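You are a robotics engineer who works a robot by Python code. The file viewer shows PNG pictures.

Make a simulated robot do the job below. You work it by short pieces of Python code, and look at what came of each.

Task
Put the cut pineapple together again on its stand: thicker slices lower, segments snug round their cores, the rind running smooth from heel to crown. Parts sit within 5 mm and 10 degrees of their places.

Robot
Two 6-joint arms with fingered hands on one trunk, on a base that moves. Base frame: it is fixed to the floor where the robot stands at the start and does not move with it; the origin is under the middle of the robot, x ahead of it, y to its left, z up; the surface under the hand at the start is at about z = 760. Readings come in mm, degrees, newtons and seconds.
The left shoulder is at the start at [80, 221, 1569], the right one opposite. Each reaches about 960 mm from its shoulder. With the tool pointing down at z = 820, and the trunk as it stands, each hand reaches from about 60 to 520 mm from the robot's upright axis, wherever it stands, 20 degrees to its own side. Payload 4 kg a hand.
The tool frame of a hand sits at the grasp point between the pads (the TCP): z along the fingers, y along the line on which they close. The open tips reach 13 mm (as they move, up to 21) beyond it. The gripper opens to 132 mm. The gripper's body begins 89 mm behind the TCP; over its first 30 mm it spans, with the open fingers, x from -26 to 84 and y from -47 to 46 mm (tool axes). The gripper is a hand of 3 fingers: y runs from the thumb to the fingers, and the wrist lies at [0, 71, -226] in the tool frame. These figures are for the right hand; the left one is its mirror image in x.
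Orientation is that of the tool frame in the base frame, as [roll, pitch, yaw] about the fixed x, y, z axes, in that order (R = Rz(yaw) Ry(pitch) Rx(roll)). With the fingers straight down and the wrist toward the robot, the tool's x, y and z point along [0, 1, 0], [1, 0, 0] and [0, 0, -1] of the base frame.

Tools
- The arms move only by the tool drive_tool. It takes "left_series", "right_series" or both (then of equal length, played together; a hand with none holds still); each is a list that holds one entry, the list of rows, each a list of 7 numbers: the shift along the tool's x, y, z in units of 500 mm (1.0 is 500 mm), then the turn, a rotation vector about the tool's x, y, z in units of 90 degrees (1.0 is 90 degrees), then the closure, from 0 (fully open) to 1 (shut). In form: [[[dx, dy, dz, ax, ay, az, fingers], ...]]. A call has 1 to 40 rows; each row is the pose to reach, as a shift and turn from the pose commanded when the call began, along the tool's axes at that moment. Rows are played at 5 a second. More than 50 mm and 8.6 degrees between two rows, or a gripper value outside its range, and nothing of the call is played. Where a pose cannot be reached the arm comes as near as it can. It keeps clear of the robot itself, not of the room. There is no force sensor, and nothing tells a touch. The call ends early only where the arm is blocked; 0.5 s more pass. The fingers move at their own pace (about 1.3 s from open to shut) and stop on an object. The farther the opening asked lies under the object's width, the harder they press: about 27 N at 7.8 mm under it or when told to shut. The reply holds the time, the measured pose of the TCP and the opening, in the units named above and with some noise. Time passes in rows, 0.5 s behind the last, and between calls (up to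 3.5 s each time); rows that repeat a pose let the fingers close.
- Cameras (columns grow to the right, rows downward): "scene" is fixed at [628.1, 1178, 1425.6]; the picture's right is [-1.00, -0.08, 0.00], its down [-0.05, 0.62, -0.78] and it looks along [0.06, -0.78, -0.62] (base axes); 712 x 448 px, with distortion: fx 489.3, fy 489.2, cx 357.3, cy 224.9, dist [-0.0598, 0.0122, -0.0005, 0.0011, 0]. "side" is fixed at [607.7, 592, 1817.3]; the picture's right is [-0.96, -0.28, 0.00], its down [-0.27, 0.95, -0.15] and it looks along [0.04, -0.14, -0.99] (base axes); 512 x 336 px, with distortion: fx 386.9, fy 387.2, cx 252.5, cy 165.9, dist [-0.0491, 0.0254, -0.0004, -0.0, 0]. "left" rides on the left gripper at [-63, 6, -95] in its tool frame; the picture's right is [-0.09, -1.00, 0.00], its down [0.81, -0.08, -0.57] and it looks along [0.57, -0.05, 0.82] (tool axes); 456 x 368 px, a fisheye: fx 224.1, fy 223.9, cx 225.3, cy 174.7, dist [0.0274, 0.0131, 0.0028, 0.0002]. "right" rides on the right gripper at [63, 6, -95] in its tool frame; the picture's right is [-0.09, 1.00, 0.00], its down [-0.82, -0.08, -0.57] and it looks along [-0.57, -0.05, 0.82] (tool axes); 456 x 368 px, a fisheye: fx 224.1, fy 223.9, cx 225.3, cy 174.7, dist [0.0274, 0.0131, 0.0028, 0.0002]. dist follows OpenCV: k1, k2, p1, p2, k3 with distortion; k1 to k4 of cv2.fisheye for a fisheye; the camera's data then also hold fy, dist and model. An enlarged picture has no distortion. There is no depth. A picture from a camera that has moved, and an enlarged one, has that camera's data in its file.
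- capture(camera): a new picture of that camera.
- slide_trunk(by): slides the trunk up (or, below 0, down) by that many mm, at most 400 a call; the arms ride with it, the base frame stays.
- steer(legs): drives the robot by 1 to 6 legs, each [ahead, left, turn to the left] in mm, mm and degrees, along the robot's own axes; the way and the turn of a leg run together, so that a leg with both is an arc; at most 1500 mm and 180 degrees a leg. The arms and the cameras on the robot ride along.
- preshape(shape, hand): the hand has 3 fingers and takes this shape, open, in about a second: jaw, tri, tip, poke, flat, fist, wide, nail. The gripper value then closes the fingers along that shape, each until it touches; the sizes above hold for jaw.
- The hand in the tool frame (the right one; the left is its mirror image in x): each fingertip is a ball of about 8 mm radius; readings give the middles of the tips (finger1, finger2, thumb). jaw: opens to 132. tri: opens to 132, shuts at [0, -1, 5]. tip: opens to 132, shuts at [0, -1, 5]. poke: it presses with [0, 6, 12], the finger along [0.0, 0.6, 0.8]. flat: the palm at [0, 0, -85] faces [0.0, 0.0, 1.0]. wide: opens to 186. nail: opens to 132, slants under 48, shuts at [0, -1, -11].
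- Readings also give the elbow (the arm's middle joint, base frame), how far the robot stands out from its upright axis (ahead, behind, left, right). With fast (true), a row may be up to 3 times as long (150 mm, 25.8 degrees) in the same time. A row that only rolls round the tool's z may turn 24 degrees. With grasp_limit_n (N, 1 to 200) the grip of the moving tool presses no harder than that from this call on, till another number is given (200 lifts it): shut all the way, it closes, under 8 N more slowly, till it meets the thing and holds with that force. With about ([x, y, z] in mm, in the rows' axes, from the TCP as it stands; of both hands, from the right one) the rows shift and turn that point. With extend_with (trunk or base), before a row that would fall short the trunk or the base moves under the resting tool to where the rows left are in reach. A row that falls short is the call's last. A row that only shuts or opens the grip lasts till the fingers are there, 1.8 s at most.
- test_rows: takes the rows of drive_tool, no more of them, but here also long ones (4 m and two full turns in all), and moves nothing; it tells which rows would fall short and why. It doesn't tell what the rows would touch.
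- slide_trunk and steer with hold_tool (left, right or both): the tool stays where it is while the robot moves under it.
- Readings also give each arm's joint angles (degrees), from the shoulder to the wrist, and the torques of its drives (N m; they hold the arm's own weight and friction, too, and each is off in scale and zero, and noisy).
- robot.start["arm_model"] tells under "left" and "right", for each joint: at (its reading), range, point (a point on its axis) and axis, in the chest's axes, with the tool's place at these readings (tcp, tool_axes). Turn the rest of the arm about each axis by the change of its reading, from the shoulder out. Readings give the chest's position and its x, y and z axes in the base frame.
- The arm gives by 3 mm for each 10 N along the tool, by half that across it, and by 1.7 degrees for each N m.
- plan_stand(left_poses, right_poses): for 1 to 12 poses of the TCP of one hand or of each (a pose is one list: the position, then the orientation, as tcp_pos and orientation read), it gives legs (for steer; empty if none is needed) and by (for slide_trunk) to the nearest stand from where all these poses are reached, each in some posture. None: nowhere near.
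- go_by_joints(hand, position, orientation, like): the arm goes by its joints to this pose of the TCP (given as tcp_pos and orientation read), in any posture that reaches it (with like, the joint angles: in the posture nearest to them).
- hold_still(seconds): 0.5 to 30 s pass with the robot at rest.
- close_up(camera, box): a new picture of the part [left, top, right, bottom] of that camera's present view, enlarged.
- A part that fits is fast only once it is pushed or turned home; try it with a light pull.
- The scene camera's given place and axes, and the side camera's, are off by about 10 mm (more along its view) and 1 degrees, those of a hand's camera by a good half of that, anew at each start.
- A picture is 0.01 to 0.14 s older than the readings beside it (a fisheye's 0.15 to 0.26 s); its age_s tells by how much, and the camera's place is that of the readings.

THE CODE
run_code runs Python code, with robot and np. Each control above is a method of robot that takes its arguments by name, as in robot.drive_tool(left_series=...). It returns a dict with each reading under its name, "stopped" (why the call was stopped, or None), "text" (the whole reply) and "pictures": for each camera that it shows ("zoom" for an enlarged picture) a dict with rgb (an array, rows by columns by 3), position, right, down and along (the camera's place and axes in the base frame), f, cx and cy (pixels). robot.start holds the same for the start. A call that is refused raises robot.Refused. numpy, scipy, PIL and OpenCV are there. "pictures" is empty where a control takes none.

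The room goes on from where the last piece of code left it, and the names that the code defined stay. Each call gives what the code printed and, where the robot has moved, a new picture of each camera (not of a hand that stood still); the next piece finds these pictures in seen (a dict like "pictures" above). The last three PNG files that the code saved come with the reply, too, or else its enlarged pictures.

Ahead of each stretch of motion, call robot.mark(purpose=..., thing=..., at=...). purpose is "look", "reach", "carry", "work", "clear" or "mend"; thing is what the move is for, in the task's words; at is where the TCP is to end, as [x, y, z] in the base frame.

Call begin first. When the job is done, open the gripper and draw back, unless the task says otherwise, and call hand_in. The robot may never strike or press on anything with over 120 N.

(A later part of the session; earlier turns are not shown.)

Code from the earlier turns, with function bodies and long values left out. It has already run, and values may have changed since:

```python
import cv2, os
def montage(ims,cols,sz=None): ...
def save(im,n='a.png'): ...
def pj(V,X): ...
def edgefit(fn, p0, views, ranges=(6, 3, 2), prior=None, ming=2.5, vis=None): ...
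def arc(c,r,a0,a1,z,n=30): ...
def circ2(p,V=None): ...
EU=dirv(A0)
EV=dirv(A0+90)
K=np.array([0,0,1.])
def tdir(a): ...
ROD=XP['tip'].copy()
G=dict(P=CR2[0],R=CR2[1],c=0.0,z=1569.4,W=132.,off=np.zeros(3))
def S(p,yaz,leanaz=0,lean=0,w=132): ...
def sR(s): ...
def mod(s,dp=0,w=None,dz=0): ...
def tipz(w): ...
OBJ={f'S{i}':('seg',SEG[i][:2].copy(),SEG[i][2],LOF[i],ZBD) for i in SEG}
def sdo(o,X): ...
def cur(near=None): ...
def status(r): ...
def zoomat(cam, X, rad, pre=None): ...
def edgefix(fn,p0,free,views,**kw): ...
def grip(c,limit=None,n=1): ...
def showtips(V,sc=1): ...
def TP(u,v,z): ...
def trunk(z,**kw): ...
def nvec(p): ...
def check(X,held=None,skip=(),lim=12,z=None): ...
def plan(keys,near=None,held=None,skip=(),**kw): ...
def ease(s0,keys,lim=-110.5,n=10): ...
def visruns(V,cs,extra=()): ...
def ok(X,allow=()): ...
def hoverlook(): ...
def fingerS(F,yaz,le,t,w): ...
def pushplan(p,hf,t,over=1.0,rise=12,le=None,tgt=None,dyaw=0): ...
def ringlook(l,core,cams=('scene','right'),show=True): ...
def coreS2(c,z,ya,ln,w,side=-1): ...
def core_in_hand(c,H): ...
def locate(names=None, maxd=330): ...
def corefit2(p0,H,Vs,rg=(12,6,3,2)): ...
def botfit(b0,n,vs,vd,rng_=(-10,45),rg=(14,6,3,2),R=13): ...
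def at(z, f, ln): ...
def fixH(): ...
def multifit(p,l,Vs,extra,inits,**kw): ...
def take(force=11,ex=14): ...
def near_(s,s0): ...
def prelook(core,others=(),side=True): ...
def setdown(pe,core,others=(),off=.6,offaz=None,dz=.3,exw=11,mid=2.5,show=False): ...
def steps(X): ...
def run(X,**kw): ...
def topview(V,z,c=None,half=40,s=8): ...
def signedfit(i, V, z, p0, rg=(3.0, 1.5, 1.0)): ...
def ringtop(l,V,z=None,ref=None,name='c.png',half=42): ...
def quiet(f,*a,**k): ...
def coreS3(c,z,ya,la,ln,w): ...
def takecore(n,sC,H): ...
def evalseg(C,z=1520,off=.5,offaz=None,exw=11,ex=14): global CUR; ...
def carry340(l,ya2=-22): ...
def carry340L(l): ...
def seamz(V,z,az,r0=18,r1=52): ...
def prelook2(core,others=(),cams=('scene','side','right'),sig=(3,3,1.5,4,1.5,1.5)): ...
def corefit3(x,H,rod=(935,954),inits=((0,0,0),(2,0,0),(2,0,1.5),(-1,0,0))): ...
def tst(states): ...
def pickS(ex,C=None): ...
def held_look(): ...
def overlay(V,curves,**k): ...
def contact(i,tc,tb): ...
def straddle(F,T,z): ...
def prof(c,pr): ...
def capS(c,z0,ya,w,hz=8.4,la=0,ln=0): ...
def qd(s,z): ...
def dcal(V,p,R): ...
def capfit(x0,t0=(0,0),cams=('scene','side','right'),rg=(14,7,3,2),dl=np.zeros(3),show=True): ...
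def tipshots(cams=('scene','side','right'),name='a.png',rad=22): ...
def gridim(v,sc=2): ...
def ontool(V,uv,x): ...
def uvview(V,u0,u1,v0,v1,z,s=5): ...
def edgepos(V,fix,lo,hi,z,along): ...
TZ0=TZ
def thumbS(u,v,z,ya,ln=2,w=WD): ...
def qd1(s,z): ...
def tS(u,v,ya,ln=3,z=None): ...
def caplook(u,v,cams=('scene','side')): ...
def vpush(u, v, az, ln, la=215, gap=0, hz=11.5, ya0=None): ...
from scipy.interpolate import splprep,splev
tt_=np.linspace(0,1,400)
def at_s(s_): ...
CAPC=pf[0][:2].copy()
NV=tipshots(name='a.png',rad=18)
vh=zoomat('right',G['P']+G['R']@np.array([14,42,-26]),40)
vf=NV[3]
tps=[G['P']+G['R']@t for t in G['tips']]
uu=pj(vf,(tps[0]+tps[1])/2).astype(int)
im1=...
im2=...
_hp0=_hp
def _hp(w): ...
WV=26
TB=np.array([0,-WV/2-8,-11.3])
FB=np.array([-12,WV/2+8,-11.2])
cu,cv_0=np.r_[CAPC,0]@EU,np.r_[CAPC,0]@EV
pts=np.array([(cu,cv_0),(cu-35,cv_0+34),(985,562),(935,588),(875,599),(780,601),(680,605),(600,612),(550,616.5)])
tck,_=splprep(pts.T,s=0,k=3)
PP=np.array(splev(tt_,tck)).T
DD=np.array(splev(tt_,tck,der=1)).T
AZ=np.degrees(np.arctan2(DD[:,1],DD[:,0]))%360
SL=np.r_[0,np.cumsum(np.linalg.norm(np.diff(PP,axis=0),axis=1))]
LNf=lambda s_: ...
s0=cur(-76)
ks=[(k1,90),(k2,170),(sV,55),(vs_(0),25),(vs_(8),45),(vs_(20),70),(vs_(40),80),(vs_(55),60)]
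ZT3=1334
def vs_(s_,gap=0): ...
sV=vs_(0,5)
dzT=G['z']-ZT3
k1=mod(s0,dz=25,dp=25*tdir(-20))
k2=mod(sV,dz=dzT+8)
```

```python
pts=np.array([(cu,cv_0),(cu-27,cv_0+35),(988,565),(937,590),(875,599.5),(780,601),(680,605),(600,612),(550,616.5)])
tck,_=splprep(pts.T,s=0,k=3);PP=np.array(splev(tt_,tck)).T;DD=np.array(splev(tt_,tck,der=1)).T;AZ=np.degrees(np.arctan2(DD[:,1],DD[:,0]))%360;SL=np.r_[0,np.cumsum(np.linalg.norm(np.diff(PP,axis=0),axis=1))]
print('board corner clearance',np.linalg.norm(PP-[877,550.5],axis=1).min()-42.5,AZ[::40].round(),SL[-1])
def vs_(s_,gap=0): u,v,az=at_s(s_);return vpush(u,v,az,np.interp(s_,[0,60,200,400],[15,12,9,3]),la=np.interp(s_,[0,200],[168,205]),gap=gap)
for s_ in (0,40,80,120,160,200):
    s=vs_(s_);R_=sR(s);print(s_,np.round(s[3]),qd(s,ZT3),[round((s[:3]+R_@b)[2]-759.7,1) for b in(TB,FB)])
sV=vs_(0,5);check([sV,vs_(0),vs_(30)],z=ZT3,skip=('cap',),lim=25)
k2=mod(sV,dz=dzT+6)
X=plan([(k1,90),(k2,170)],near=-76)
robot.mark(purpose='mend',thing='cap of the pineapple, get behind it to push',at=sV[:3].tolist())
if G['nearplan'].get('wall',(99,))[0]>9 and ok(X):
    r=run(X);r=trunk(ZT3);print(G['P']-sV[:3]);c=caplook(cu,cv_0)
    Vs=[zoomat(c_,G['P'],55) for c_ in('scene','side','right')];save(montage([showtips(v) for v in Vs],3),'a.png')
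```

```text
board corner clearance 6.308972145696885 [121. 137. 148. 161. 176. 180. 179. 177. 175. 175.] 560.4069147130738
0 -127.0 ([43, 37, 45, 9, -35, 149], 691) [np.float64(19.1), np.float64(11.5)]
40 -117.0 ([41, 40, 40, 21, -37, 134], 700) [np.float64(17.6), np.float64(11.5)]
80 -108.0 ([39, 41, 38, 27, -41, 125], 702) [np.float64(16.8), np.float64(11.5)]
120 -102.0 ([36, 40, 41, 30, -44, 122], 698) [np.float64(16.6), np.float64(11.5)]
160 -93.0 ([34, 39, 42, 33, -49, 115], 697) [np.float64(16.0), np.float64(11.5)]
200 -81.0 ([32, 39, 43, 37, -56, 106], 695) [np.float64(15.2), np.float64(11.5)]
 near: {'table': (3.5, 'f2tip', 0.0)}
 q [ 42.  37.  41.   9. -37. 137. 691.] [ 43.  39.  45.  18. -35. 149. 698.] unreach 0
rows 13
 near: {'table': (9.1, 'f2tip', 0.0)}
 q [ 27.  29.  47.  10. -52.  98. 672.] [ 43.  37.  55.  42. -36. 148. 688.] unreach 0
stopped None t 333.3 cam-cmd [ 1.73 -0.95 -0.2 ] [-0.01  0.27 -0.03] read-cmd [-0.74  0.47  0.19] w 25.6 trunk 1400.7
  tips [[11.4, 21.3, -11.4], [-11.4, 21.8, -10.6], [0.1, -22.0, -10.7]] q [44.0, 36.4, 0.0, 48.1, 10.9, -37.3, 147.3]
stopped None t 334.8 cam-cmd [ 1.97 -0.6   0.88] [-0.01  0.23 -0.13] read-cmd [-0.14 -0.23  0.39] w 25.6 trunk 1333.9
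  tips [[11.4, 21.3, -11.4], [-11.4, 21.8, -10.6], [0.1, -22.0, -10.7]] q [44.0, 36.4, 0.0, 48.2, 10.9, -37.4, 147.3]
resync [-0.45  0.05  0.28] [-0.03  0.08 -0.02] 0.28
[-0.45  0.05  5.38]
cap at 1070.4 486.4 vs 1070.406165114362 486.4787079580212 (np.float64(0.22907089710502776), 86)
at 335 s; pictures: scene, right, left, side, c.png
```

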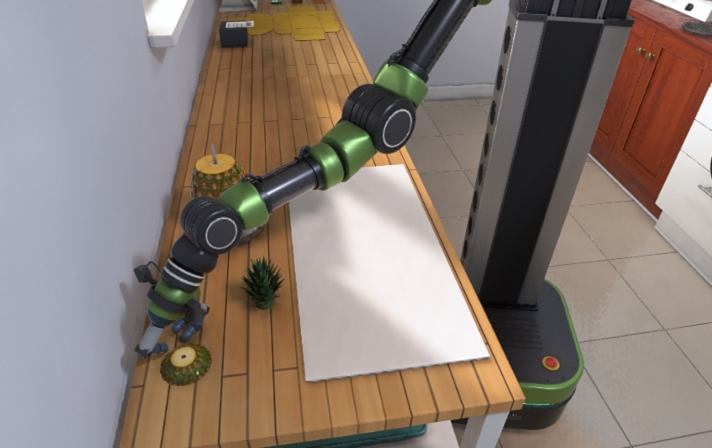

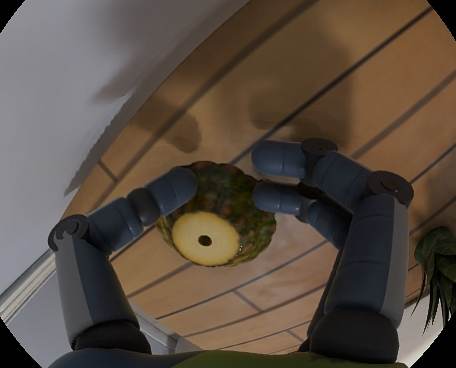

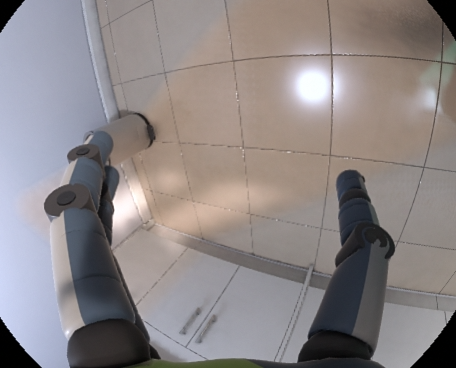

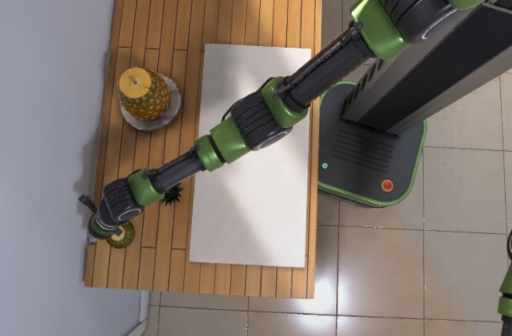

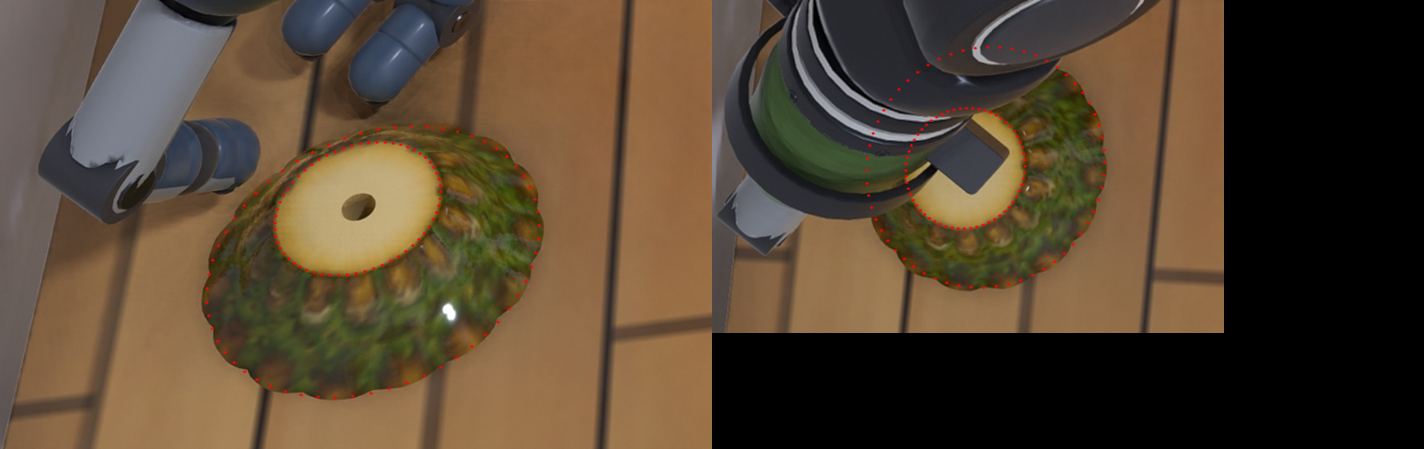

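```python
ks=[(sV,30),(vs_(0),25),(vs_(8),40),(vs_(20),60)]+[(vs_(x),80) for x in (40,60,80,100)]
X=plan(ks,near=-127,skip=('cap',),tail=0)
robot.mark(purpose='carry',thing='cap of the pineapple, pushed toward the table corner',at=X[-1][:3].tolist())
if ok(X): r=run(X);c=caplook(*at_s(100)[:2])
```

```text
rows 12
 near: {'table': (3.5, 'f2tip', 0.3)}
 q [ 38.  37.  39.  10. -42. 123. 688.] [ 43.  41.  47.  29. -35. 148. 702.] unreach 0
stopped None t 337.7 cam-cmd [ 1.54 -1.58 -0.97] [-0.17 -0.02 -0.02] read-cmd [-0.26  0.23  0.07] w 25.6 trunk 1333.9
  tips [[11.4, 21.3, -11.4], [-11.4, 21.8, -10.6], [0.1, -22.0, -10.7]] q [38.1, 40.2, 0.0, 41.2, 28.6, -43.5, 123.2]
cap at 997.2 560.2 vs 1000.5069303233531 556.8429942033573 (np.float64(0.268139149008062), 87)
at 338 s; pictures: scene, right, side, c.png
```

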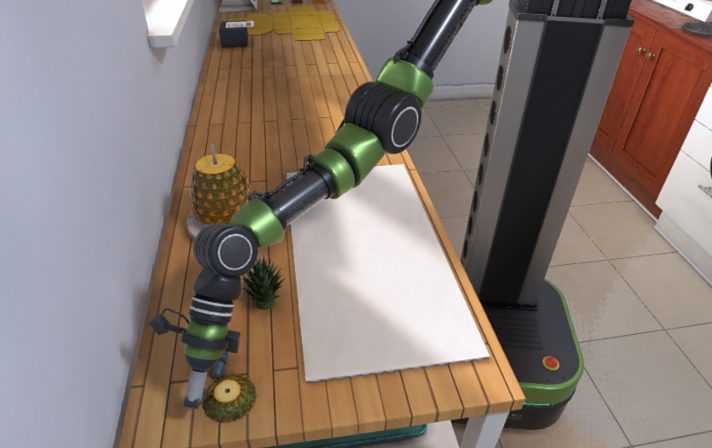

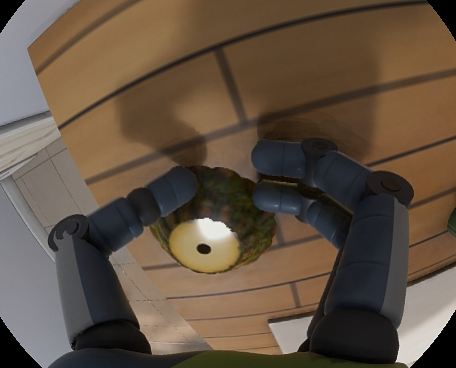

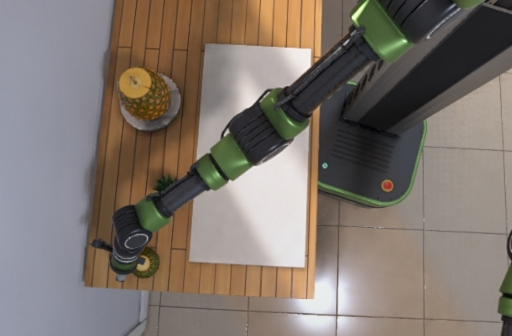

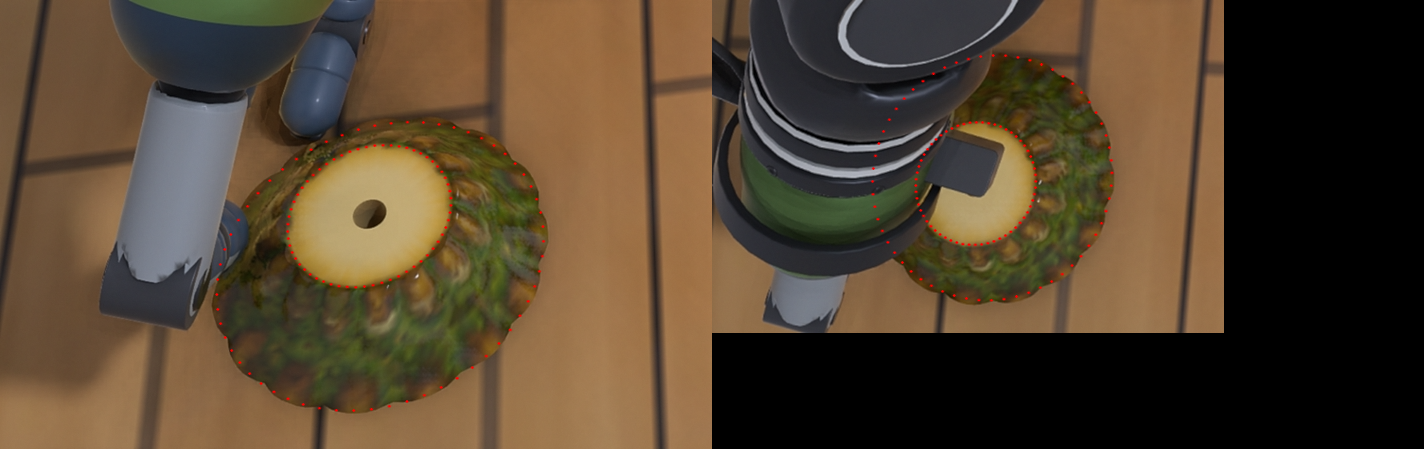

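```python
def vs2(s_): u,v,az=at_s(s_);return vpush(u,v,az,np.interp(s_,[0,60,200,400],[15,12,9,3]),la=np.interp(s_,[0,200],[168,205]),gap=3.6)
ks=[(vs2(112),45)]+[(vs2(x),95) for x in range(130,480,20)]+[(vs2(484),55)]
X=plan(ks,near=-105,skip=('cap',),tail=0)
if ok(X): r=run(X);c=caplook(*at_s(484)[:2])
```

```text
rows 24
 near: {'table': (3.5, 'f2tip', 0.98)}
 q [  7.  14.  39.  21. -65. 106. 587.] [ 38.  41.  83.  37. -42. 142. 701.] unreach 0
stopped None t 343.5 cam-cmd [ 0.5   1.8  -0.53] [-0.09 -0.12  0.14] read-cmd [-0.28  0.31 -0.1 ] w 25.6 trunk 1332.7
  tips [[11.4, 21.3, -11.4], [-11.4, 21.8, -10.6], [0.1, -22.0, -10.7]] q [7.9, 13.5, 0.0, 84.5, 21.7, -62.8, 141.4]
cap at 625.0 609.1 vs 626.0882027212019 609.5346049856932 (np.float64(0.125471310048839), 26)
at 343 s; pictures: scene, right, side, c.png
```

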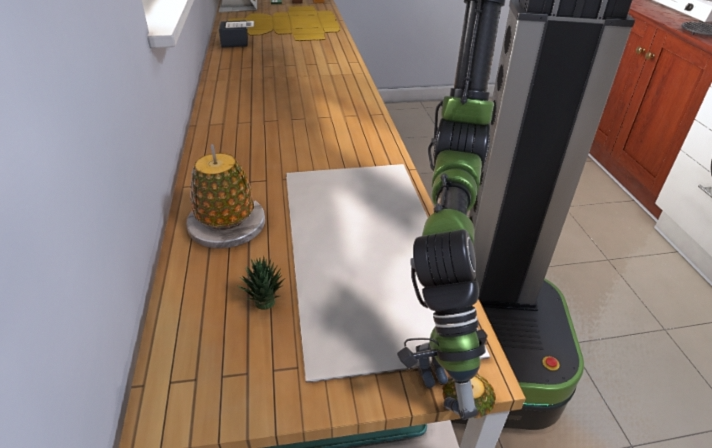

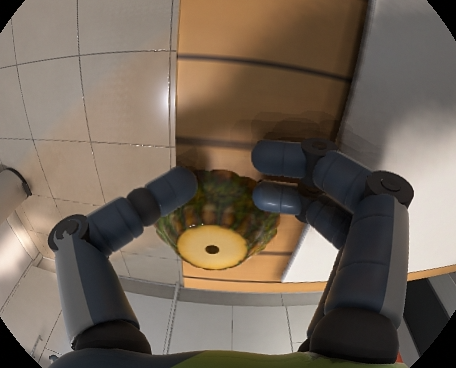

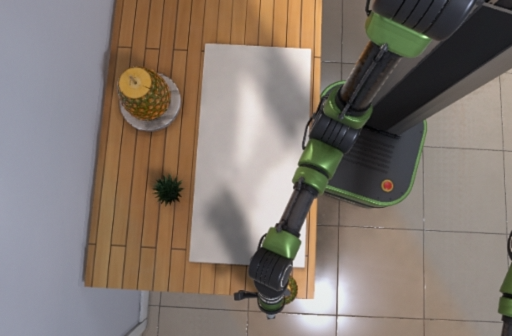

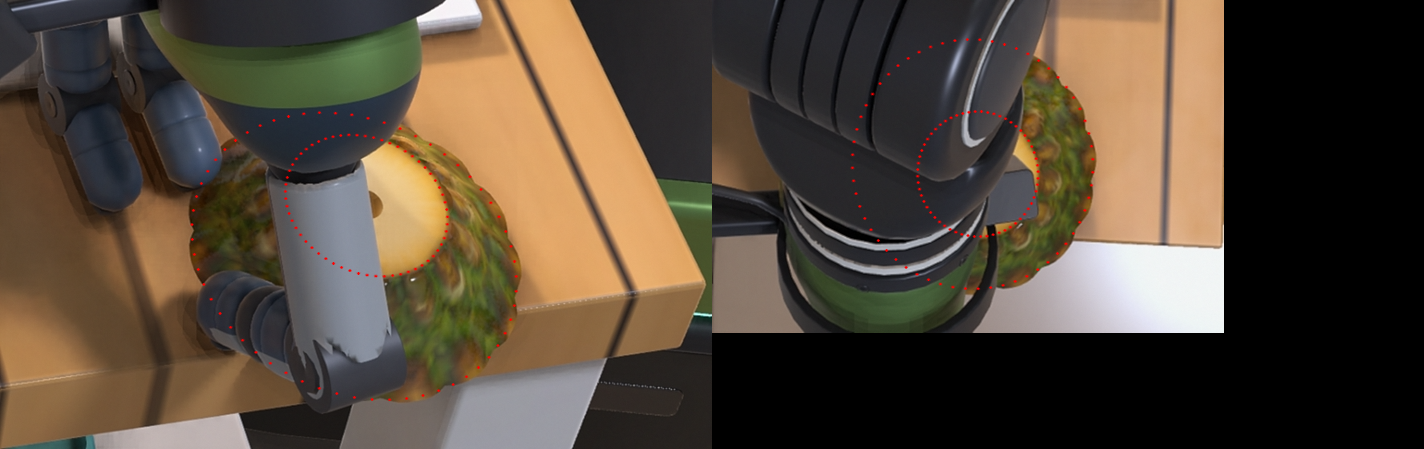

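```python
s0=cur(-80);dv=TP(556.7,615.2,0)-np.r_[c[:2],0]
X=plan([(mod(s0,dp=dv*.1),35),(mod(s0,dp=dv*.8),65),(mod(s0,dp=dv),28)],near=-80,skip=('cap',),tail=0)
if ok(X): r=run(X);c=caplook(556.7,615.2,cams=('scene','side','right'))
```

```text
rows 10
 near: {'table': (3.5, 'f2tip', 0.0)}
 q [ -1.  11.  84.  16. -62. 142. 573.] [  7.  14.  87.  21. -61. 151. 586.] unreach 0
stopped None t 345.8 cam-cmd [ 2.14  0.53 -0.28] [-0.1  -0.18  0.22] read-cmd [ 1.14  0.64 -0.1 ] w 25.9 trunk 1332.7
  tips [[11.4, 21.3, -11.4], [-11.4, 21.8, -10.6], [0.4, -22.3, -12.0]] q [-0.4, 11.0, 0.0, 87.8, 16.2, -61.0, 150.4]
cap at 558.1 616.4 vs 556.7 615.2 (np.float64(0.39472784522981696), 78)
at 346 s; pictures: scene, right, side
```

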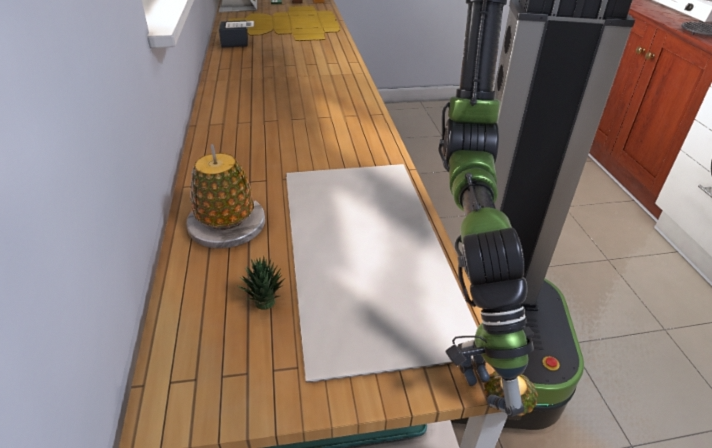

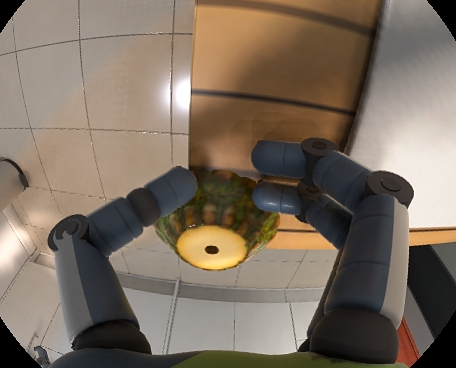

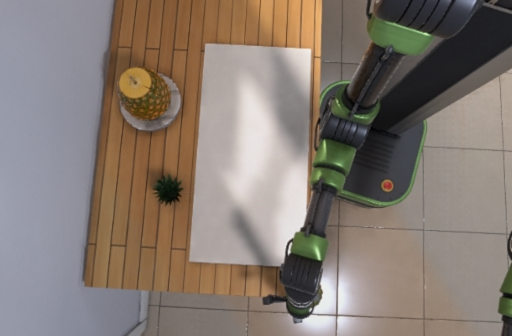

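```python
robot.mark(purpose='reach',thing='cap of the pineapple, by its overhanging rim',at=TP(557,616,763).tolist())
r=trunk(1396)
r=robot.preshape(shape='jaw',hand='right');G['W']=132.;G['c']=0.;status(r);TZ=TZ0;_hp=_hp0
Vs=[zoomat(c_,TP(557,616,775),55) for c_ in('scene','side','right')]
pc,Vs=capfit(TP(557.5,616,780.3),rg=(10,5,3,2));print(pc[:3]@EU,pc[:3]@EV)
```

```text
stopped None t 347.1 cam-cmd [ 1.12 -0.05 -0.61] [-0.05 -0.1   0.29] read-cmd [0.44 1.04 0.7 ] w 25.5 trunk 1395.9
  tips [[11.4, 21.3, -11.4], [-11.4, 21.8, -10.6], [-0.2, -22.1, -10.8]] q [-0.3, 10.9, 0.0, 87.9, 16.2, -61.0, 150.4]
resync [-0.24  0.4   0.31] [-0.02 -0.    0.02] 0.26
stopped None t 348.0 cam-cmd [ 1.37 -0.55 -0.53] [-0.04 -0.1   0.27] read-cmd [0.67 0.54 0.79] w 129.3 trunk 1395.8
  tips [[11.9, 69.9, 5.9], [-12.0, 70.1, 5.0], [-0.3, -73.0, 6.2]] q [-0.3, 10.9, 0.0, 88.0, 16.2, -61.1, 150.4]
cap top (array([404.01, 727.71, 782.46,   0.15,   0.36]), np.float64(0.24880730682209914), 115)
558.4317272738789 617.2037619208102
at 348 s; pictures: scene, right, left, side
```

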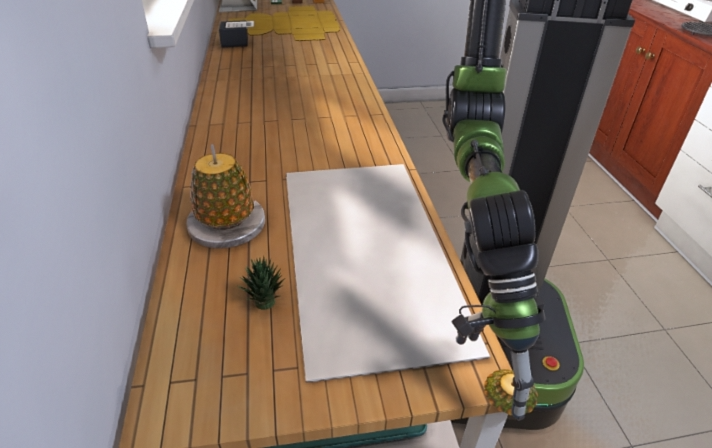

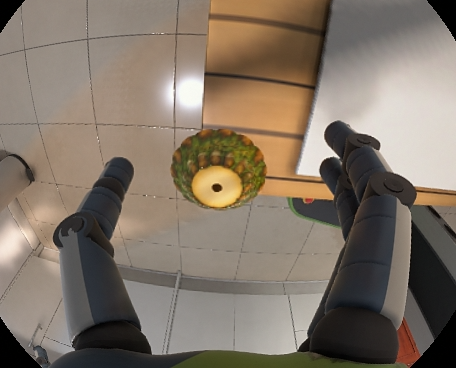

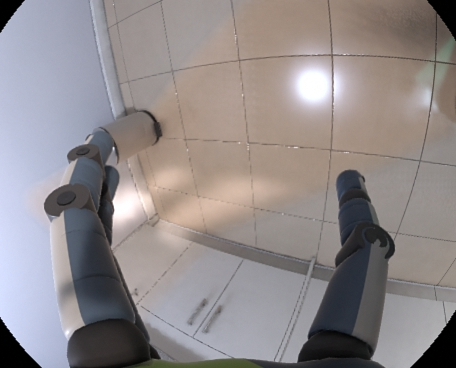

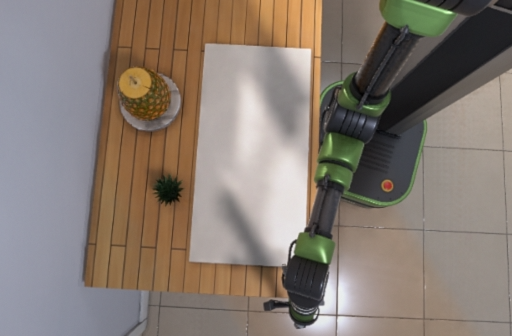

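View /workdir/runs/start0/c.png

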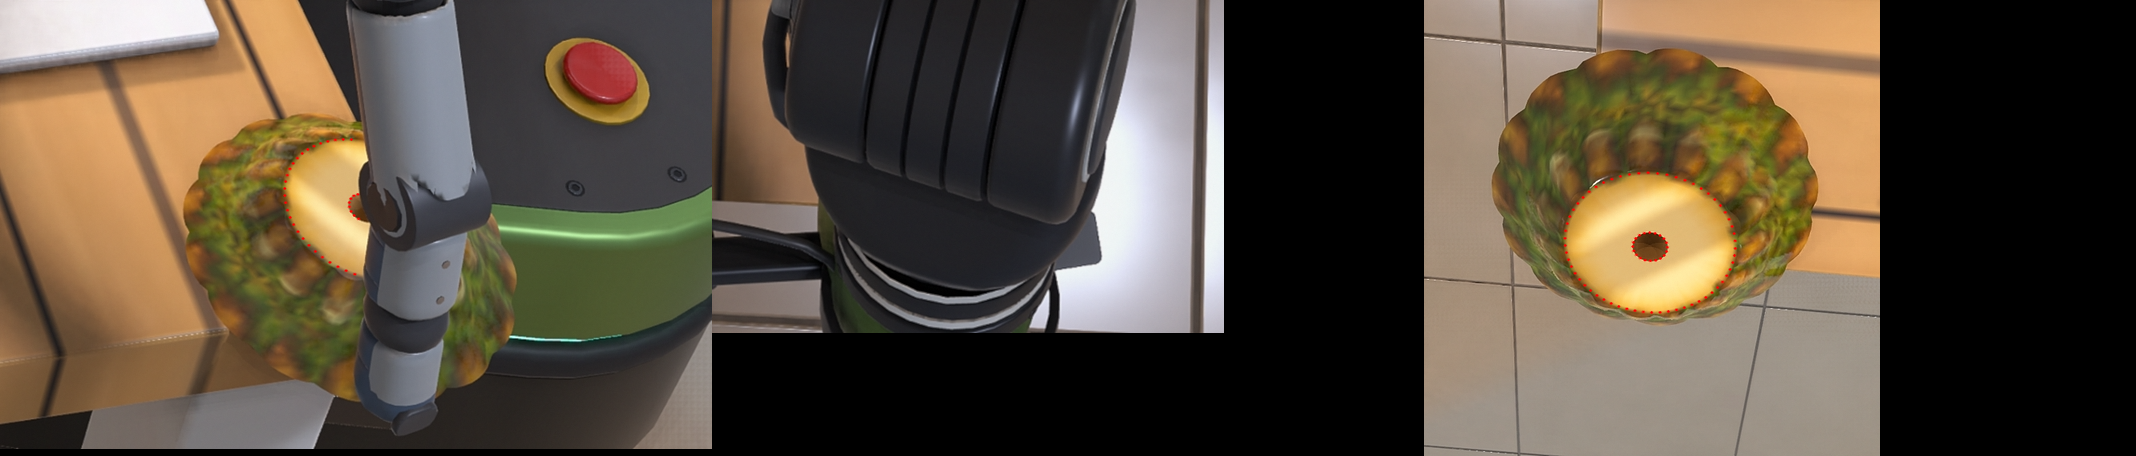

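```python
def sdbox(X,lo,hi):
    Q=np.c_[X@EU,X@EV,X[:,2]];d=np.maximum(np.array(lo)-Q,Q-np.array(hi));return np.linalg.norm(np.maximum(d,0),axis=1)+np.minimum(d.max(1),0)
def sd_all(X,skip=()):
    D={n:sdo(o,X) for n,o in OBJ.items() if n not in skip}
    D['table']=np.minimum(sdbox(X,(539,-2000,700),(1140,632.8,759.7)),sdbox(X,(565,-73,700),(880,551,765.7)));D['wall']=1160-X@EU;return D
CAPC=TP(557.8,616,0)[:2];OBJ['cap']=('rnd',CAPC,759.7,780.2,41,20)
YG=51
def capG(w,hz=-.3,ya=YG,la=-45,ln=4.5):
    s=S(np.r_[CAPC,759.7+hz],ya,la,ln,w);s[:3]-=sR(s)@np.array([0,-1.2,5.1]);return s
sG=capG(100);print(qd(sG,1396));check([sG,mod(sG,w=84),mod(sG,w=76)],skip=('cap',))
s0=cur(-80);sH=mod(capG(106),dz=19);sH[4:6]+=3*np.array([np.cos(np.radians(250)),np.sin(np.radians(250))])
k1=s0+.3*(sH-s0);k1[:2]=sH[:2];k1[6]=125;k2=s0+.75*(sH-s0);k2[:2]=sH[:2];k2[2]=sH[2]+6
X=plan(ease(s0,[(k1,120),(k2,120),(sH,80)],lim=-112.5),near=-80)
if ok(X):
    r=run(X);c=caplook(557.8,616,cams=('scene',))
    v=zoomat('right',np.r_[CAPC,775],60);ph=edgefix(circ2,np.r_[CAPC,780.3,20.14,4.1],[0,1],[v],ranges=(12,6,3,2));print('hand',ph[0][:3]@EU,ph[0][:3]@EV,ph[1])
    ph2=edgefix(circ2,ph[0],[0,1,2],[v],ranges=(6,3,2));print('hand',ph2[0][:3]@EU,ph2[0][:3]@EV,ph2[0][2],ph2[1])
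```

```text
([-3, 37, 37, 21, -108, 25], 704)
 near: {'table': (1.4, 'thtip', 0.67)}
 q [  -3.   37.   37.   21. -108.   25.  704.] [  -3.   37.   37.   21. -108.   25.  704.] unreach 0
 extra lean 0.5 end 0.5
rows 21
 near: {}
 q [  -3.   11.   51.   16. -112.   28.  573.] [  0.  31.  87.  41. -61. 151. 680.] unreach 0
stopped None t 352.6 cam-cmd [ 0.4   0.91 -1.25] [ 0.02 -0.01 -0.26] read-cmd [ 0.87  0.84 -0.29] w 107.3 trunk 1395.8
  tips [[11.4, 62.5, 5.8], [-11.8, 61.4, 4.5], [0.4, -62.1, 4.1]] q [-2.4, 30.2, 0.0, 53.1, 21.3, -113.3, 27.7]
cap at 557.8 616.0 vs 557.8 616 (np.float64(0.0), 2)
hand 558.5000192333578 616.5458677274019 0.49
hand 558.1545929556008 616.8583100137189 781.3980502435936 0.21
at 353 s; pictures: scene, right, side, c.png
```

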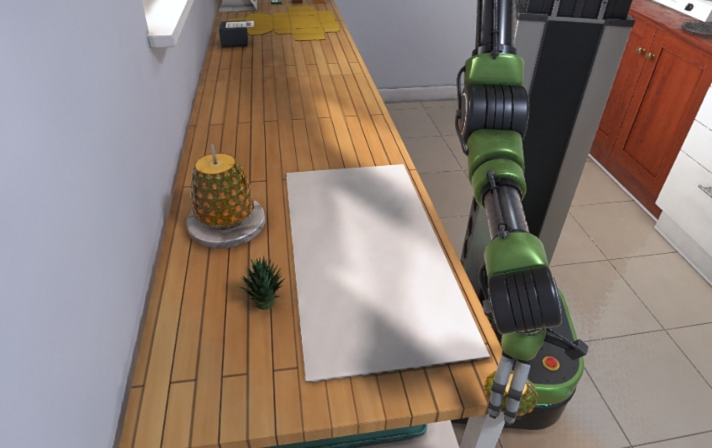

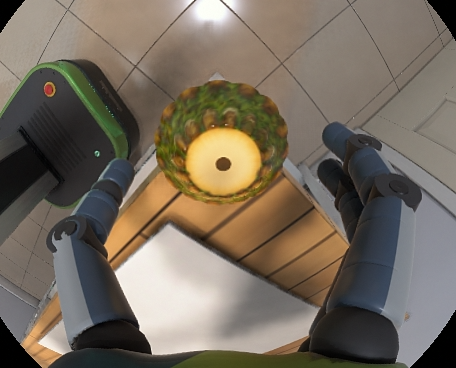

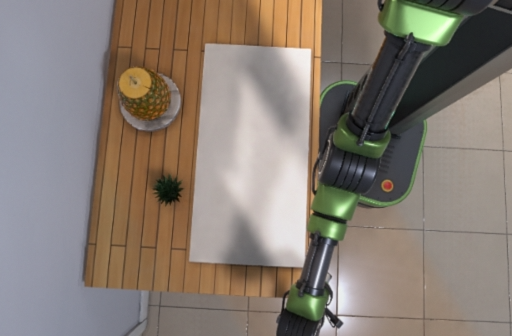

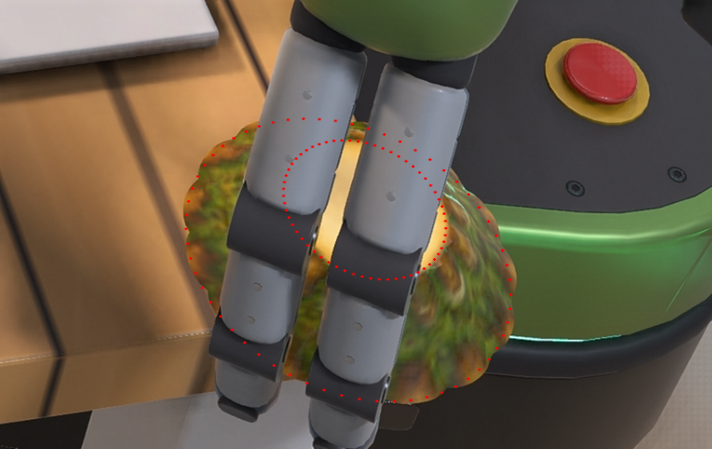

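```python
CAPC=TP(558.2,616.4,0)[:2]
print(CAPC, G['P']@EU,G['P']@EV)
ims=[]
for c in ('scene','side','right'):
    v=zoomat(c,np.r_[CAPC,772],85)
    im=showtips(v)
    v2=dict(v);v2['img']=im
    ims.append(cv2.resize(overlay(v2,[arc(CAPC,41,0,354,759.7,60),arc(CAPC,20.14,0,354,780.2,60)],box=(0,0,999,999)),(700,int(700*im.shape[0]/im.shape[1]))))
save(montage(ims,3),'a.png')
g=capG(100);print(g,qd(g,1396));print(cur(51))
```

```text
[403.97 726.88] 558.8384005764375 616.6493590465707
[404.83 727.74 764.49  51.     3.18  -3.18 100.  ] ([-3, 37, 37, 21, -108, 25], 705)
[404.53 727.26 783.49  51.     2.05  -6.49 106.  ]
at 353 s; pictures: none, as the robot has not moved
```

View /workdir/runs/start0/a.png

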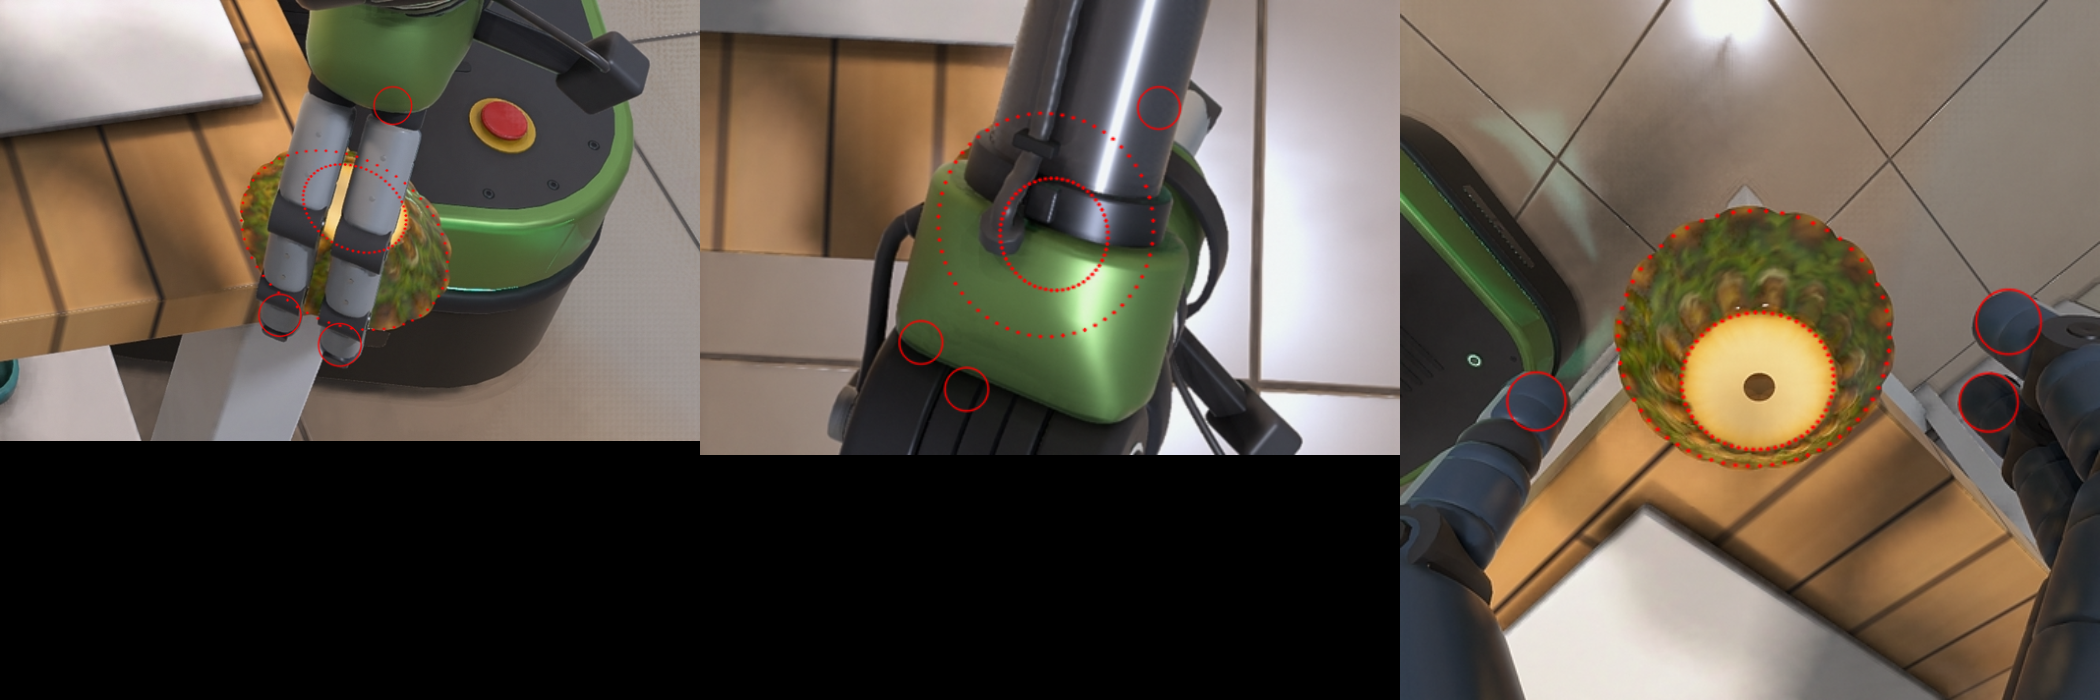

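```python
OBJ['cap']=('rnd',CAPC,759.7,780.2,41,20)
g=capG(100)
check([capG(w) for w in (100,90,84,80,78,76)],skip=('cap',))
X=plan([(g,40)],51)
if ok(X):
    robot.mark(purpose='reach',thing='top slice (cap) of the pineapple',at=[float(x) for x in g[:3]])
    run(X)
    NV=tipshots(cams=('scene','right'),rad=24)
```

```text
near: {'table': (1.0, 'thtip', 0.83)}
 q [  -3.   37.   37.   21. -108.   25.  704.] [  -3.   37.   37.   21. -108.   25.  704.] unreach 0
rows 6
 near: {'cap': (3.1, 'thtip', 0.97), 'table': (8.5, 'thtip', 0.84)}
 q [  -3.   31.   37.   21. -112.   25.  680.] [  -3.   37.   51.   21. -108.   28.  704.] unreach 0
stopped None t 354.3 cam-cmd [-0.15  1.34 -1.1 ] [ 0.25 -0.02 -0.03] read-cmd [ 1.07  0.76 -0.99] w 99.9 trunk 1395.7
  tips [[11.7, 58.0, 5.2], [-12.0, 58.3, 6.2], [0.2, -59.2, 3.7]] q [-2.2, 35.4, 0.0, 40.5, 20.8, -109.6, 25.5]
at 354 s; pictures: scene, right, side, a.png
```

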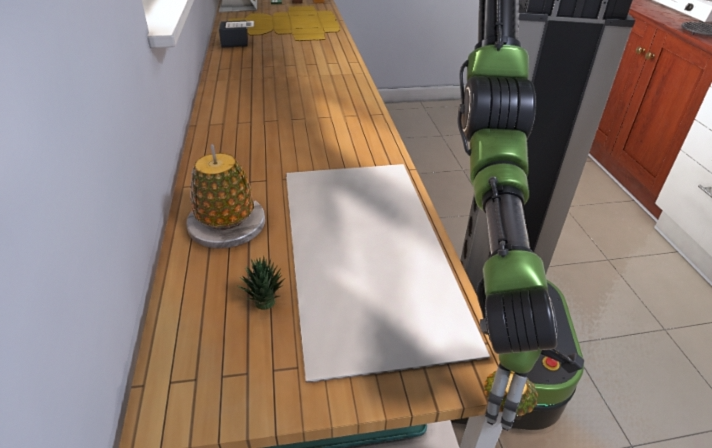

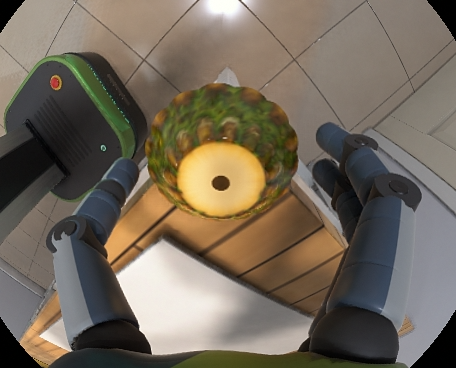

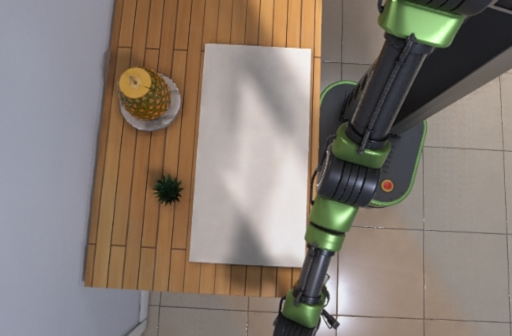

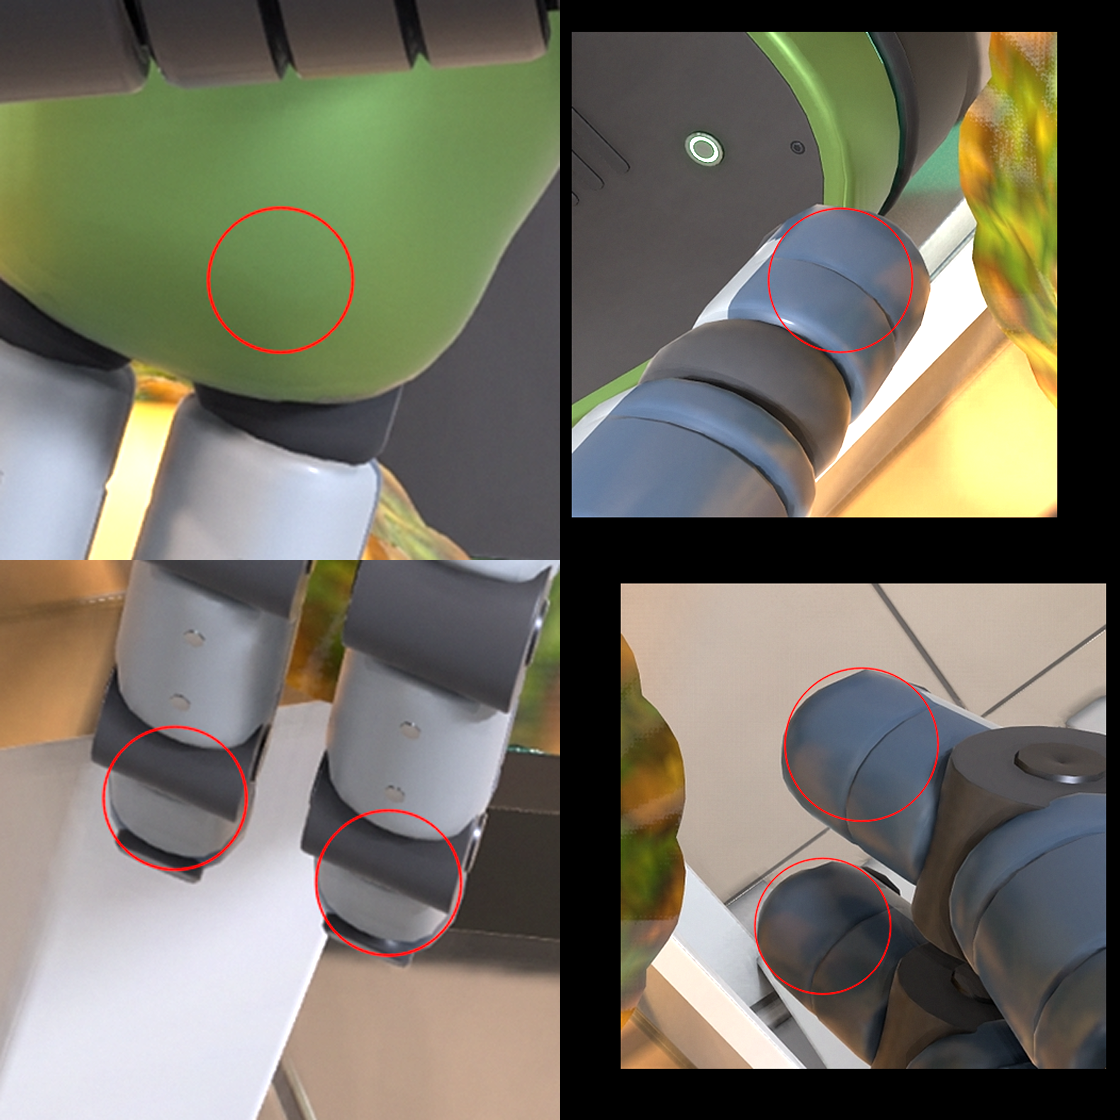

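```python
p,Vs=capfit(np.r_[CAPC,780.2],cams=('right',))
V=Vs[0]
def f2(q,V):
    c=np.r_[q[:2],q[2]]
    return [arc(c[:2],20.14,0,354,c[2],60),arc(c[:2],4.1,0,340,c[2],18)]
o=edgefit(f2,np.r_[CAPC,780.2],[V],ranges=(10,5,3,2),ming=1.5);print(o,o[0]@EU,o[0]@EV)
print('in tool',(o[0]-20.5*K-G['P'])@G['R'],'nominal',(np.r_[CAPC,759.7]-G['P'])@G['R'])
o2=edgefit(lambda q,V:f2(np.r_[q,780.2],V),CAPC,[V],ranges=(10,5,3,2),ming=1.5);print(o2,(np.r_[o2[0],759.7]-G['P'])@G['R'])
save(overlay(V,f2(o[0],V)+[arc(o[0][:2],41,0,354,o[0][2]-20.5,60)],box=(0,0,999,999)),'c.png')
```

```text
cap top (array([403.18, 727.2 , 781.96,   0.49,  -0.09]), np.float64(0.05448700255227154), 83)
(array([403.27, 727.13, 781.73]), np.float64(0.041542336161709464), 80) 557.5791699523518 616.8037973286415
in tool [ 0.88 -1.26  3.33] nominal [ 0.02 -1.2   4.8 ]
(array([403.92, 726.68]), np.float64(0.7019997119246598), 80) [-0.02 -1.39  4.8 ]
at 354 s; pictures: c.png
```

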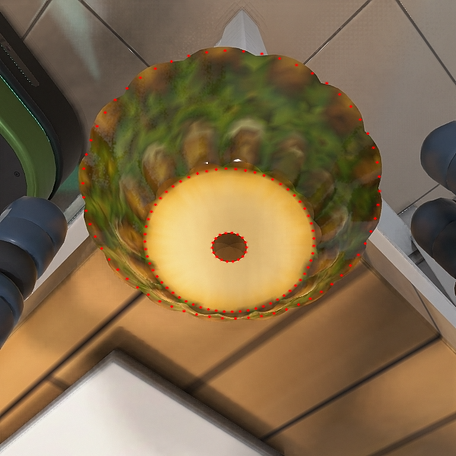

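```python
r=grip(1.,7)
r=robot.hold_still(seconds=.5) if r['right_gripper_width']>86 else r
print(r['right_gripper_width'],r['right_fingertips'])
G['tips']=np.array(r['right_fingertips'])
NV=tipshots(cams=('scene','right'),rad=24)
```

```text
stopped None t 356.7 cam-cmd [-0.61 -0.34 -0.61] [ 0.2  -0.09  0.  ] read-cmd [-0.03 -0.34  0.51] w 74.5 trunk 1395.7
  tips [[11.6, 45.2, 4.8], [-12.1, 46.4, 5.4], [-0.3, -46.1, 3.9]] q [-2.3, 35.0, 0.0, 41.3, 20.8, -110.0, 25.7]
74.5 [[11.6, 45.2, 4.8], [-12.1, 46.4, 5.4], [-0.3, -46.1, 3.9]]
at 357 s; pictures: scene, right, side, a.png
```

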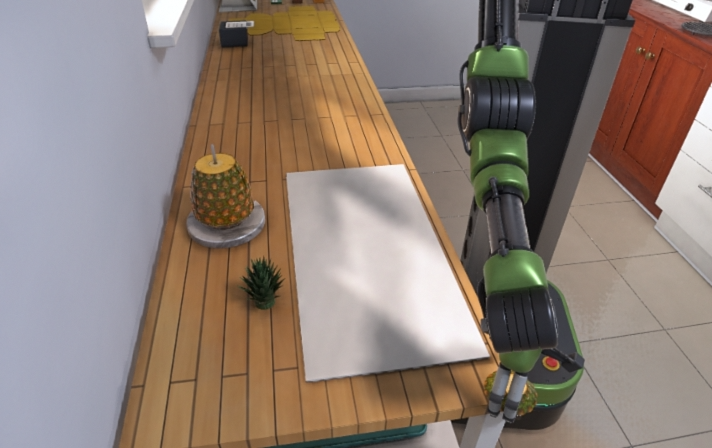

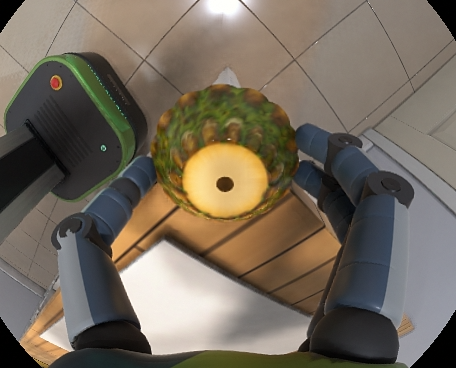

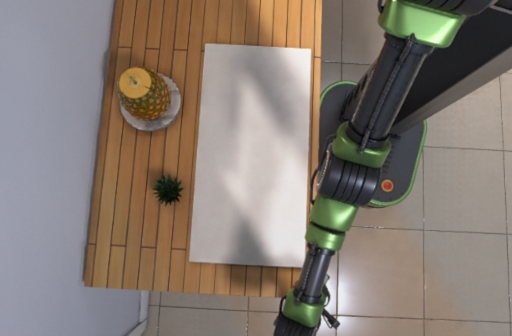

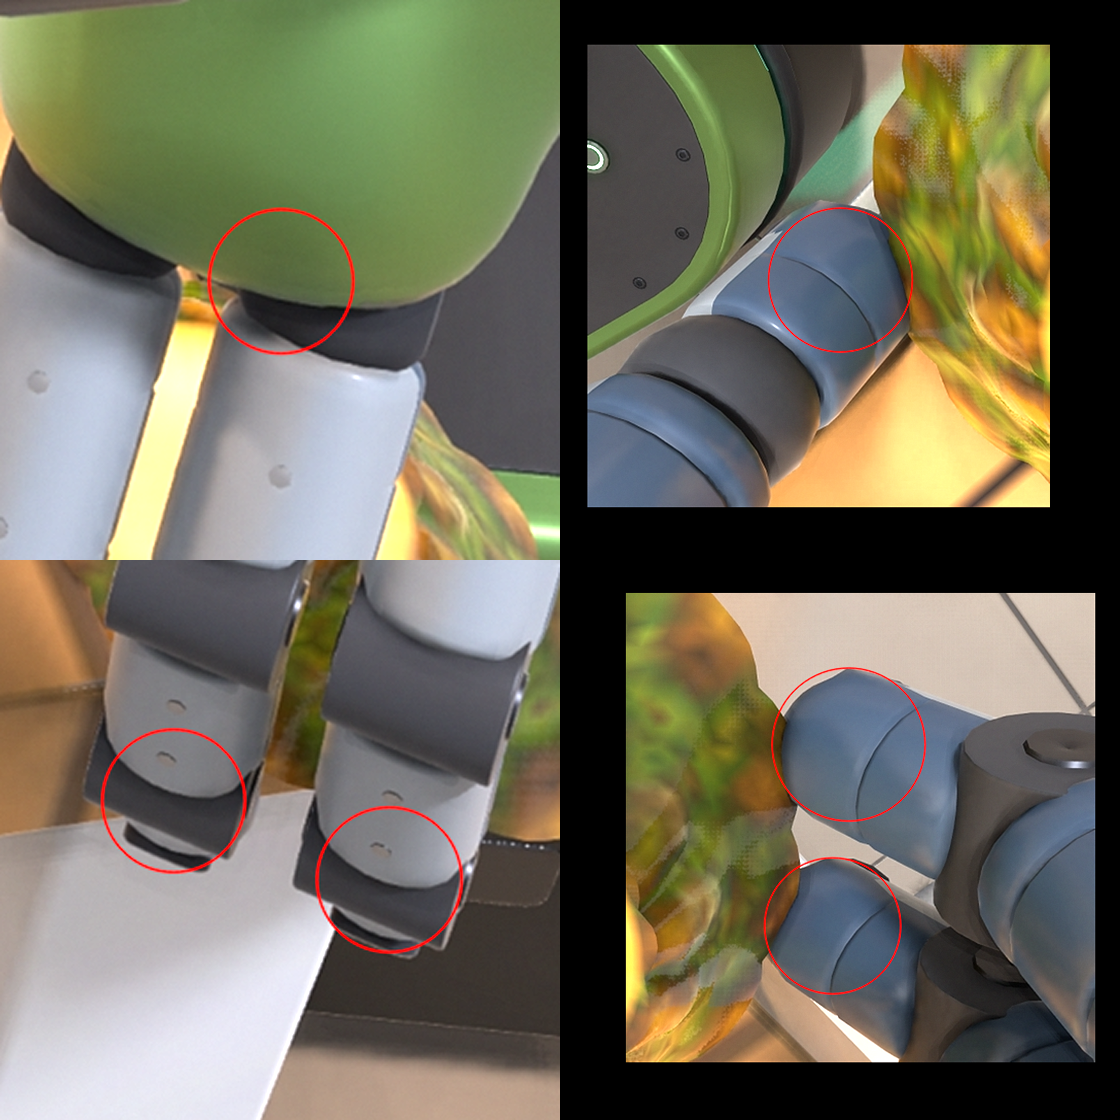

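```python
G['hold']=75
p0,Vs=capfit(np.r_[CAPC,780.2],cams=('right',),show=False)
def capin(p): return (p[:3]-20.5*nvec(p)-G['P'])@G['R'],nvec(p)@G['R']
print('before',capin(p0))
s=mod(cur(51),dz=10,w=0);s[6]=0
print(qd(s,G['z']))
X=plan([(s,25)],51,skip=('cap',))
print(X[:,6])
if ok(X,allow=('table',)):
    robot.mark(purpose='carry',thing='top slice (cap) of the pineapple',at=[float(ROD[0]),float(ROD[1]),929.])
    r=run(X,grasp_limit_n=7)
    p1,Vs=capfit(p0[:3]+10*K,cams=('right',));print('after',capin(p1))
```

```text
cap top (array([405.81, 727.73, 779.54,  -2.3 ,   0.92]), np.float64(0.21527921575828665), 84)
before (array([-2.19,  0.43,  5.28]), array([ 0.12,  0.01, -0.99]))
([-3, 36, 41, 21, -111, 26], 699)
rows 6
 near: {'table': (0.7, 'thtip', 0.19)}
 q [  -3.   36.   37.   21. -111.   25.  699.] [  -3.   37.   41.   21. -108.   26.  704.] unreach 0
[0. 0. 0. 0. 0. 0.]
stopped None t 357.9 cam-cmd [-1.15 -0.65 -0.58] [ 0.31 -0.07 -0.02] read-cmd [-0.13  0.36  0.41] w 74.4 trunk 1395.7
  tips [[11.6, 45.2, 4.8], [-12.1, 46.4, 5.4], [-0.3, -46.1, 3.9]] q [-2.3, 34.2, 0.0, 44.5, 21.2, -112.1, 26.6]
cap top (array([405.63, 727.72, 789.61,  -2.65,   0.99]), np.float64(0.23907450787344733), 83)
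after (array([-2.15,  0.38,  5.21]), array([ 0.13,  0.  , -0.99]))
at 358 s; pictures: scene, right, side, c.png
```

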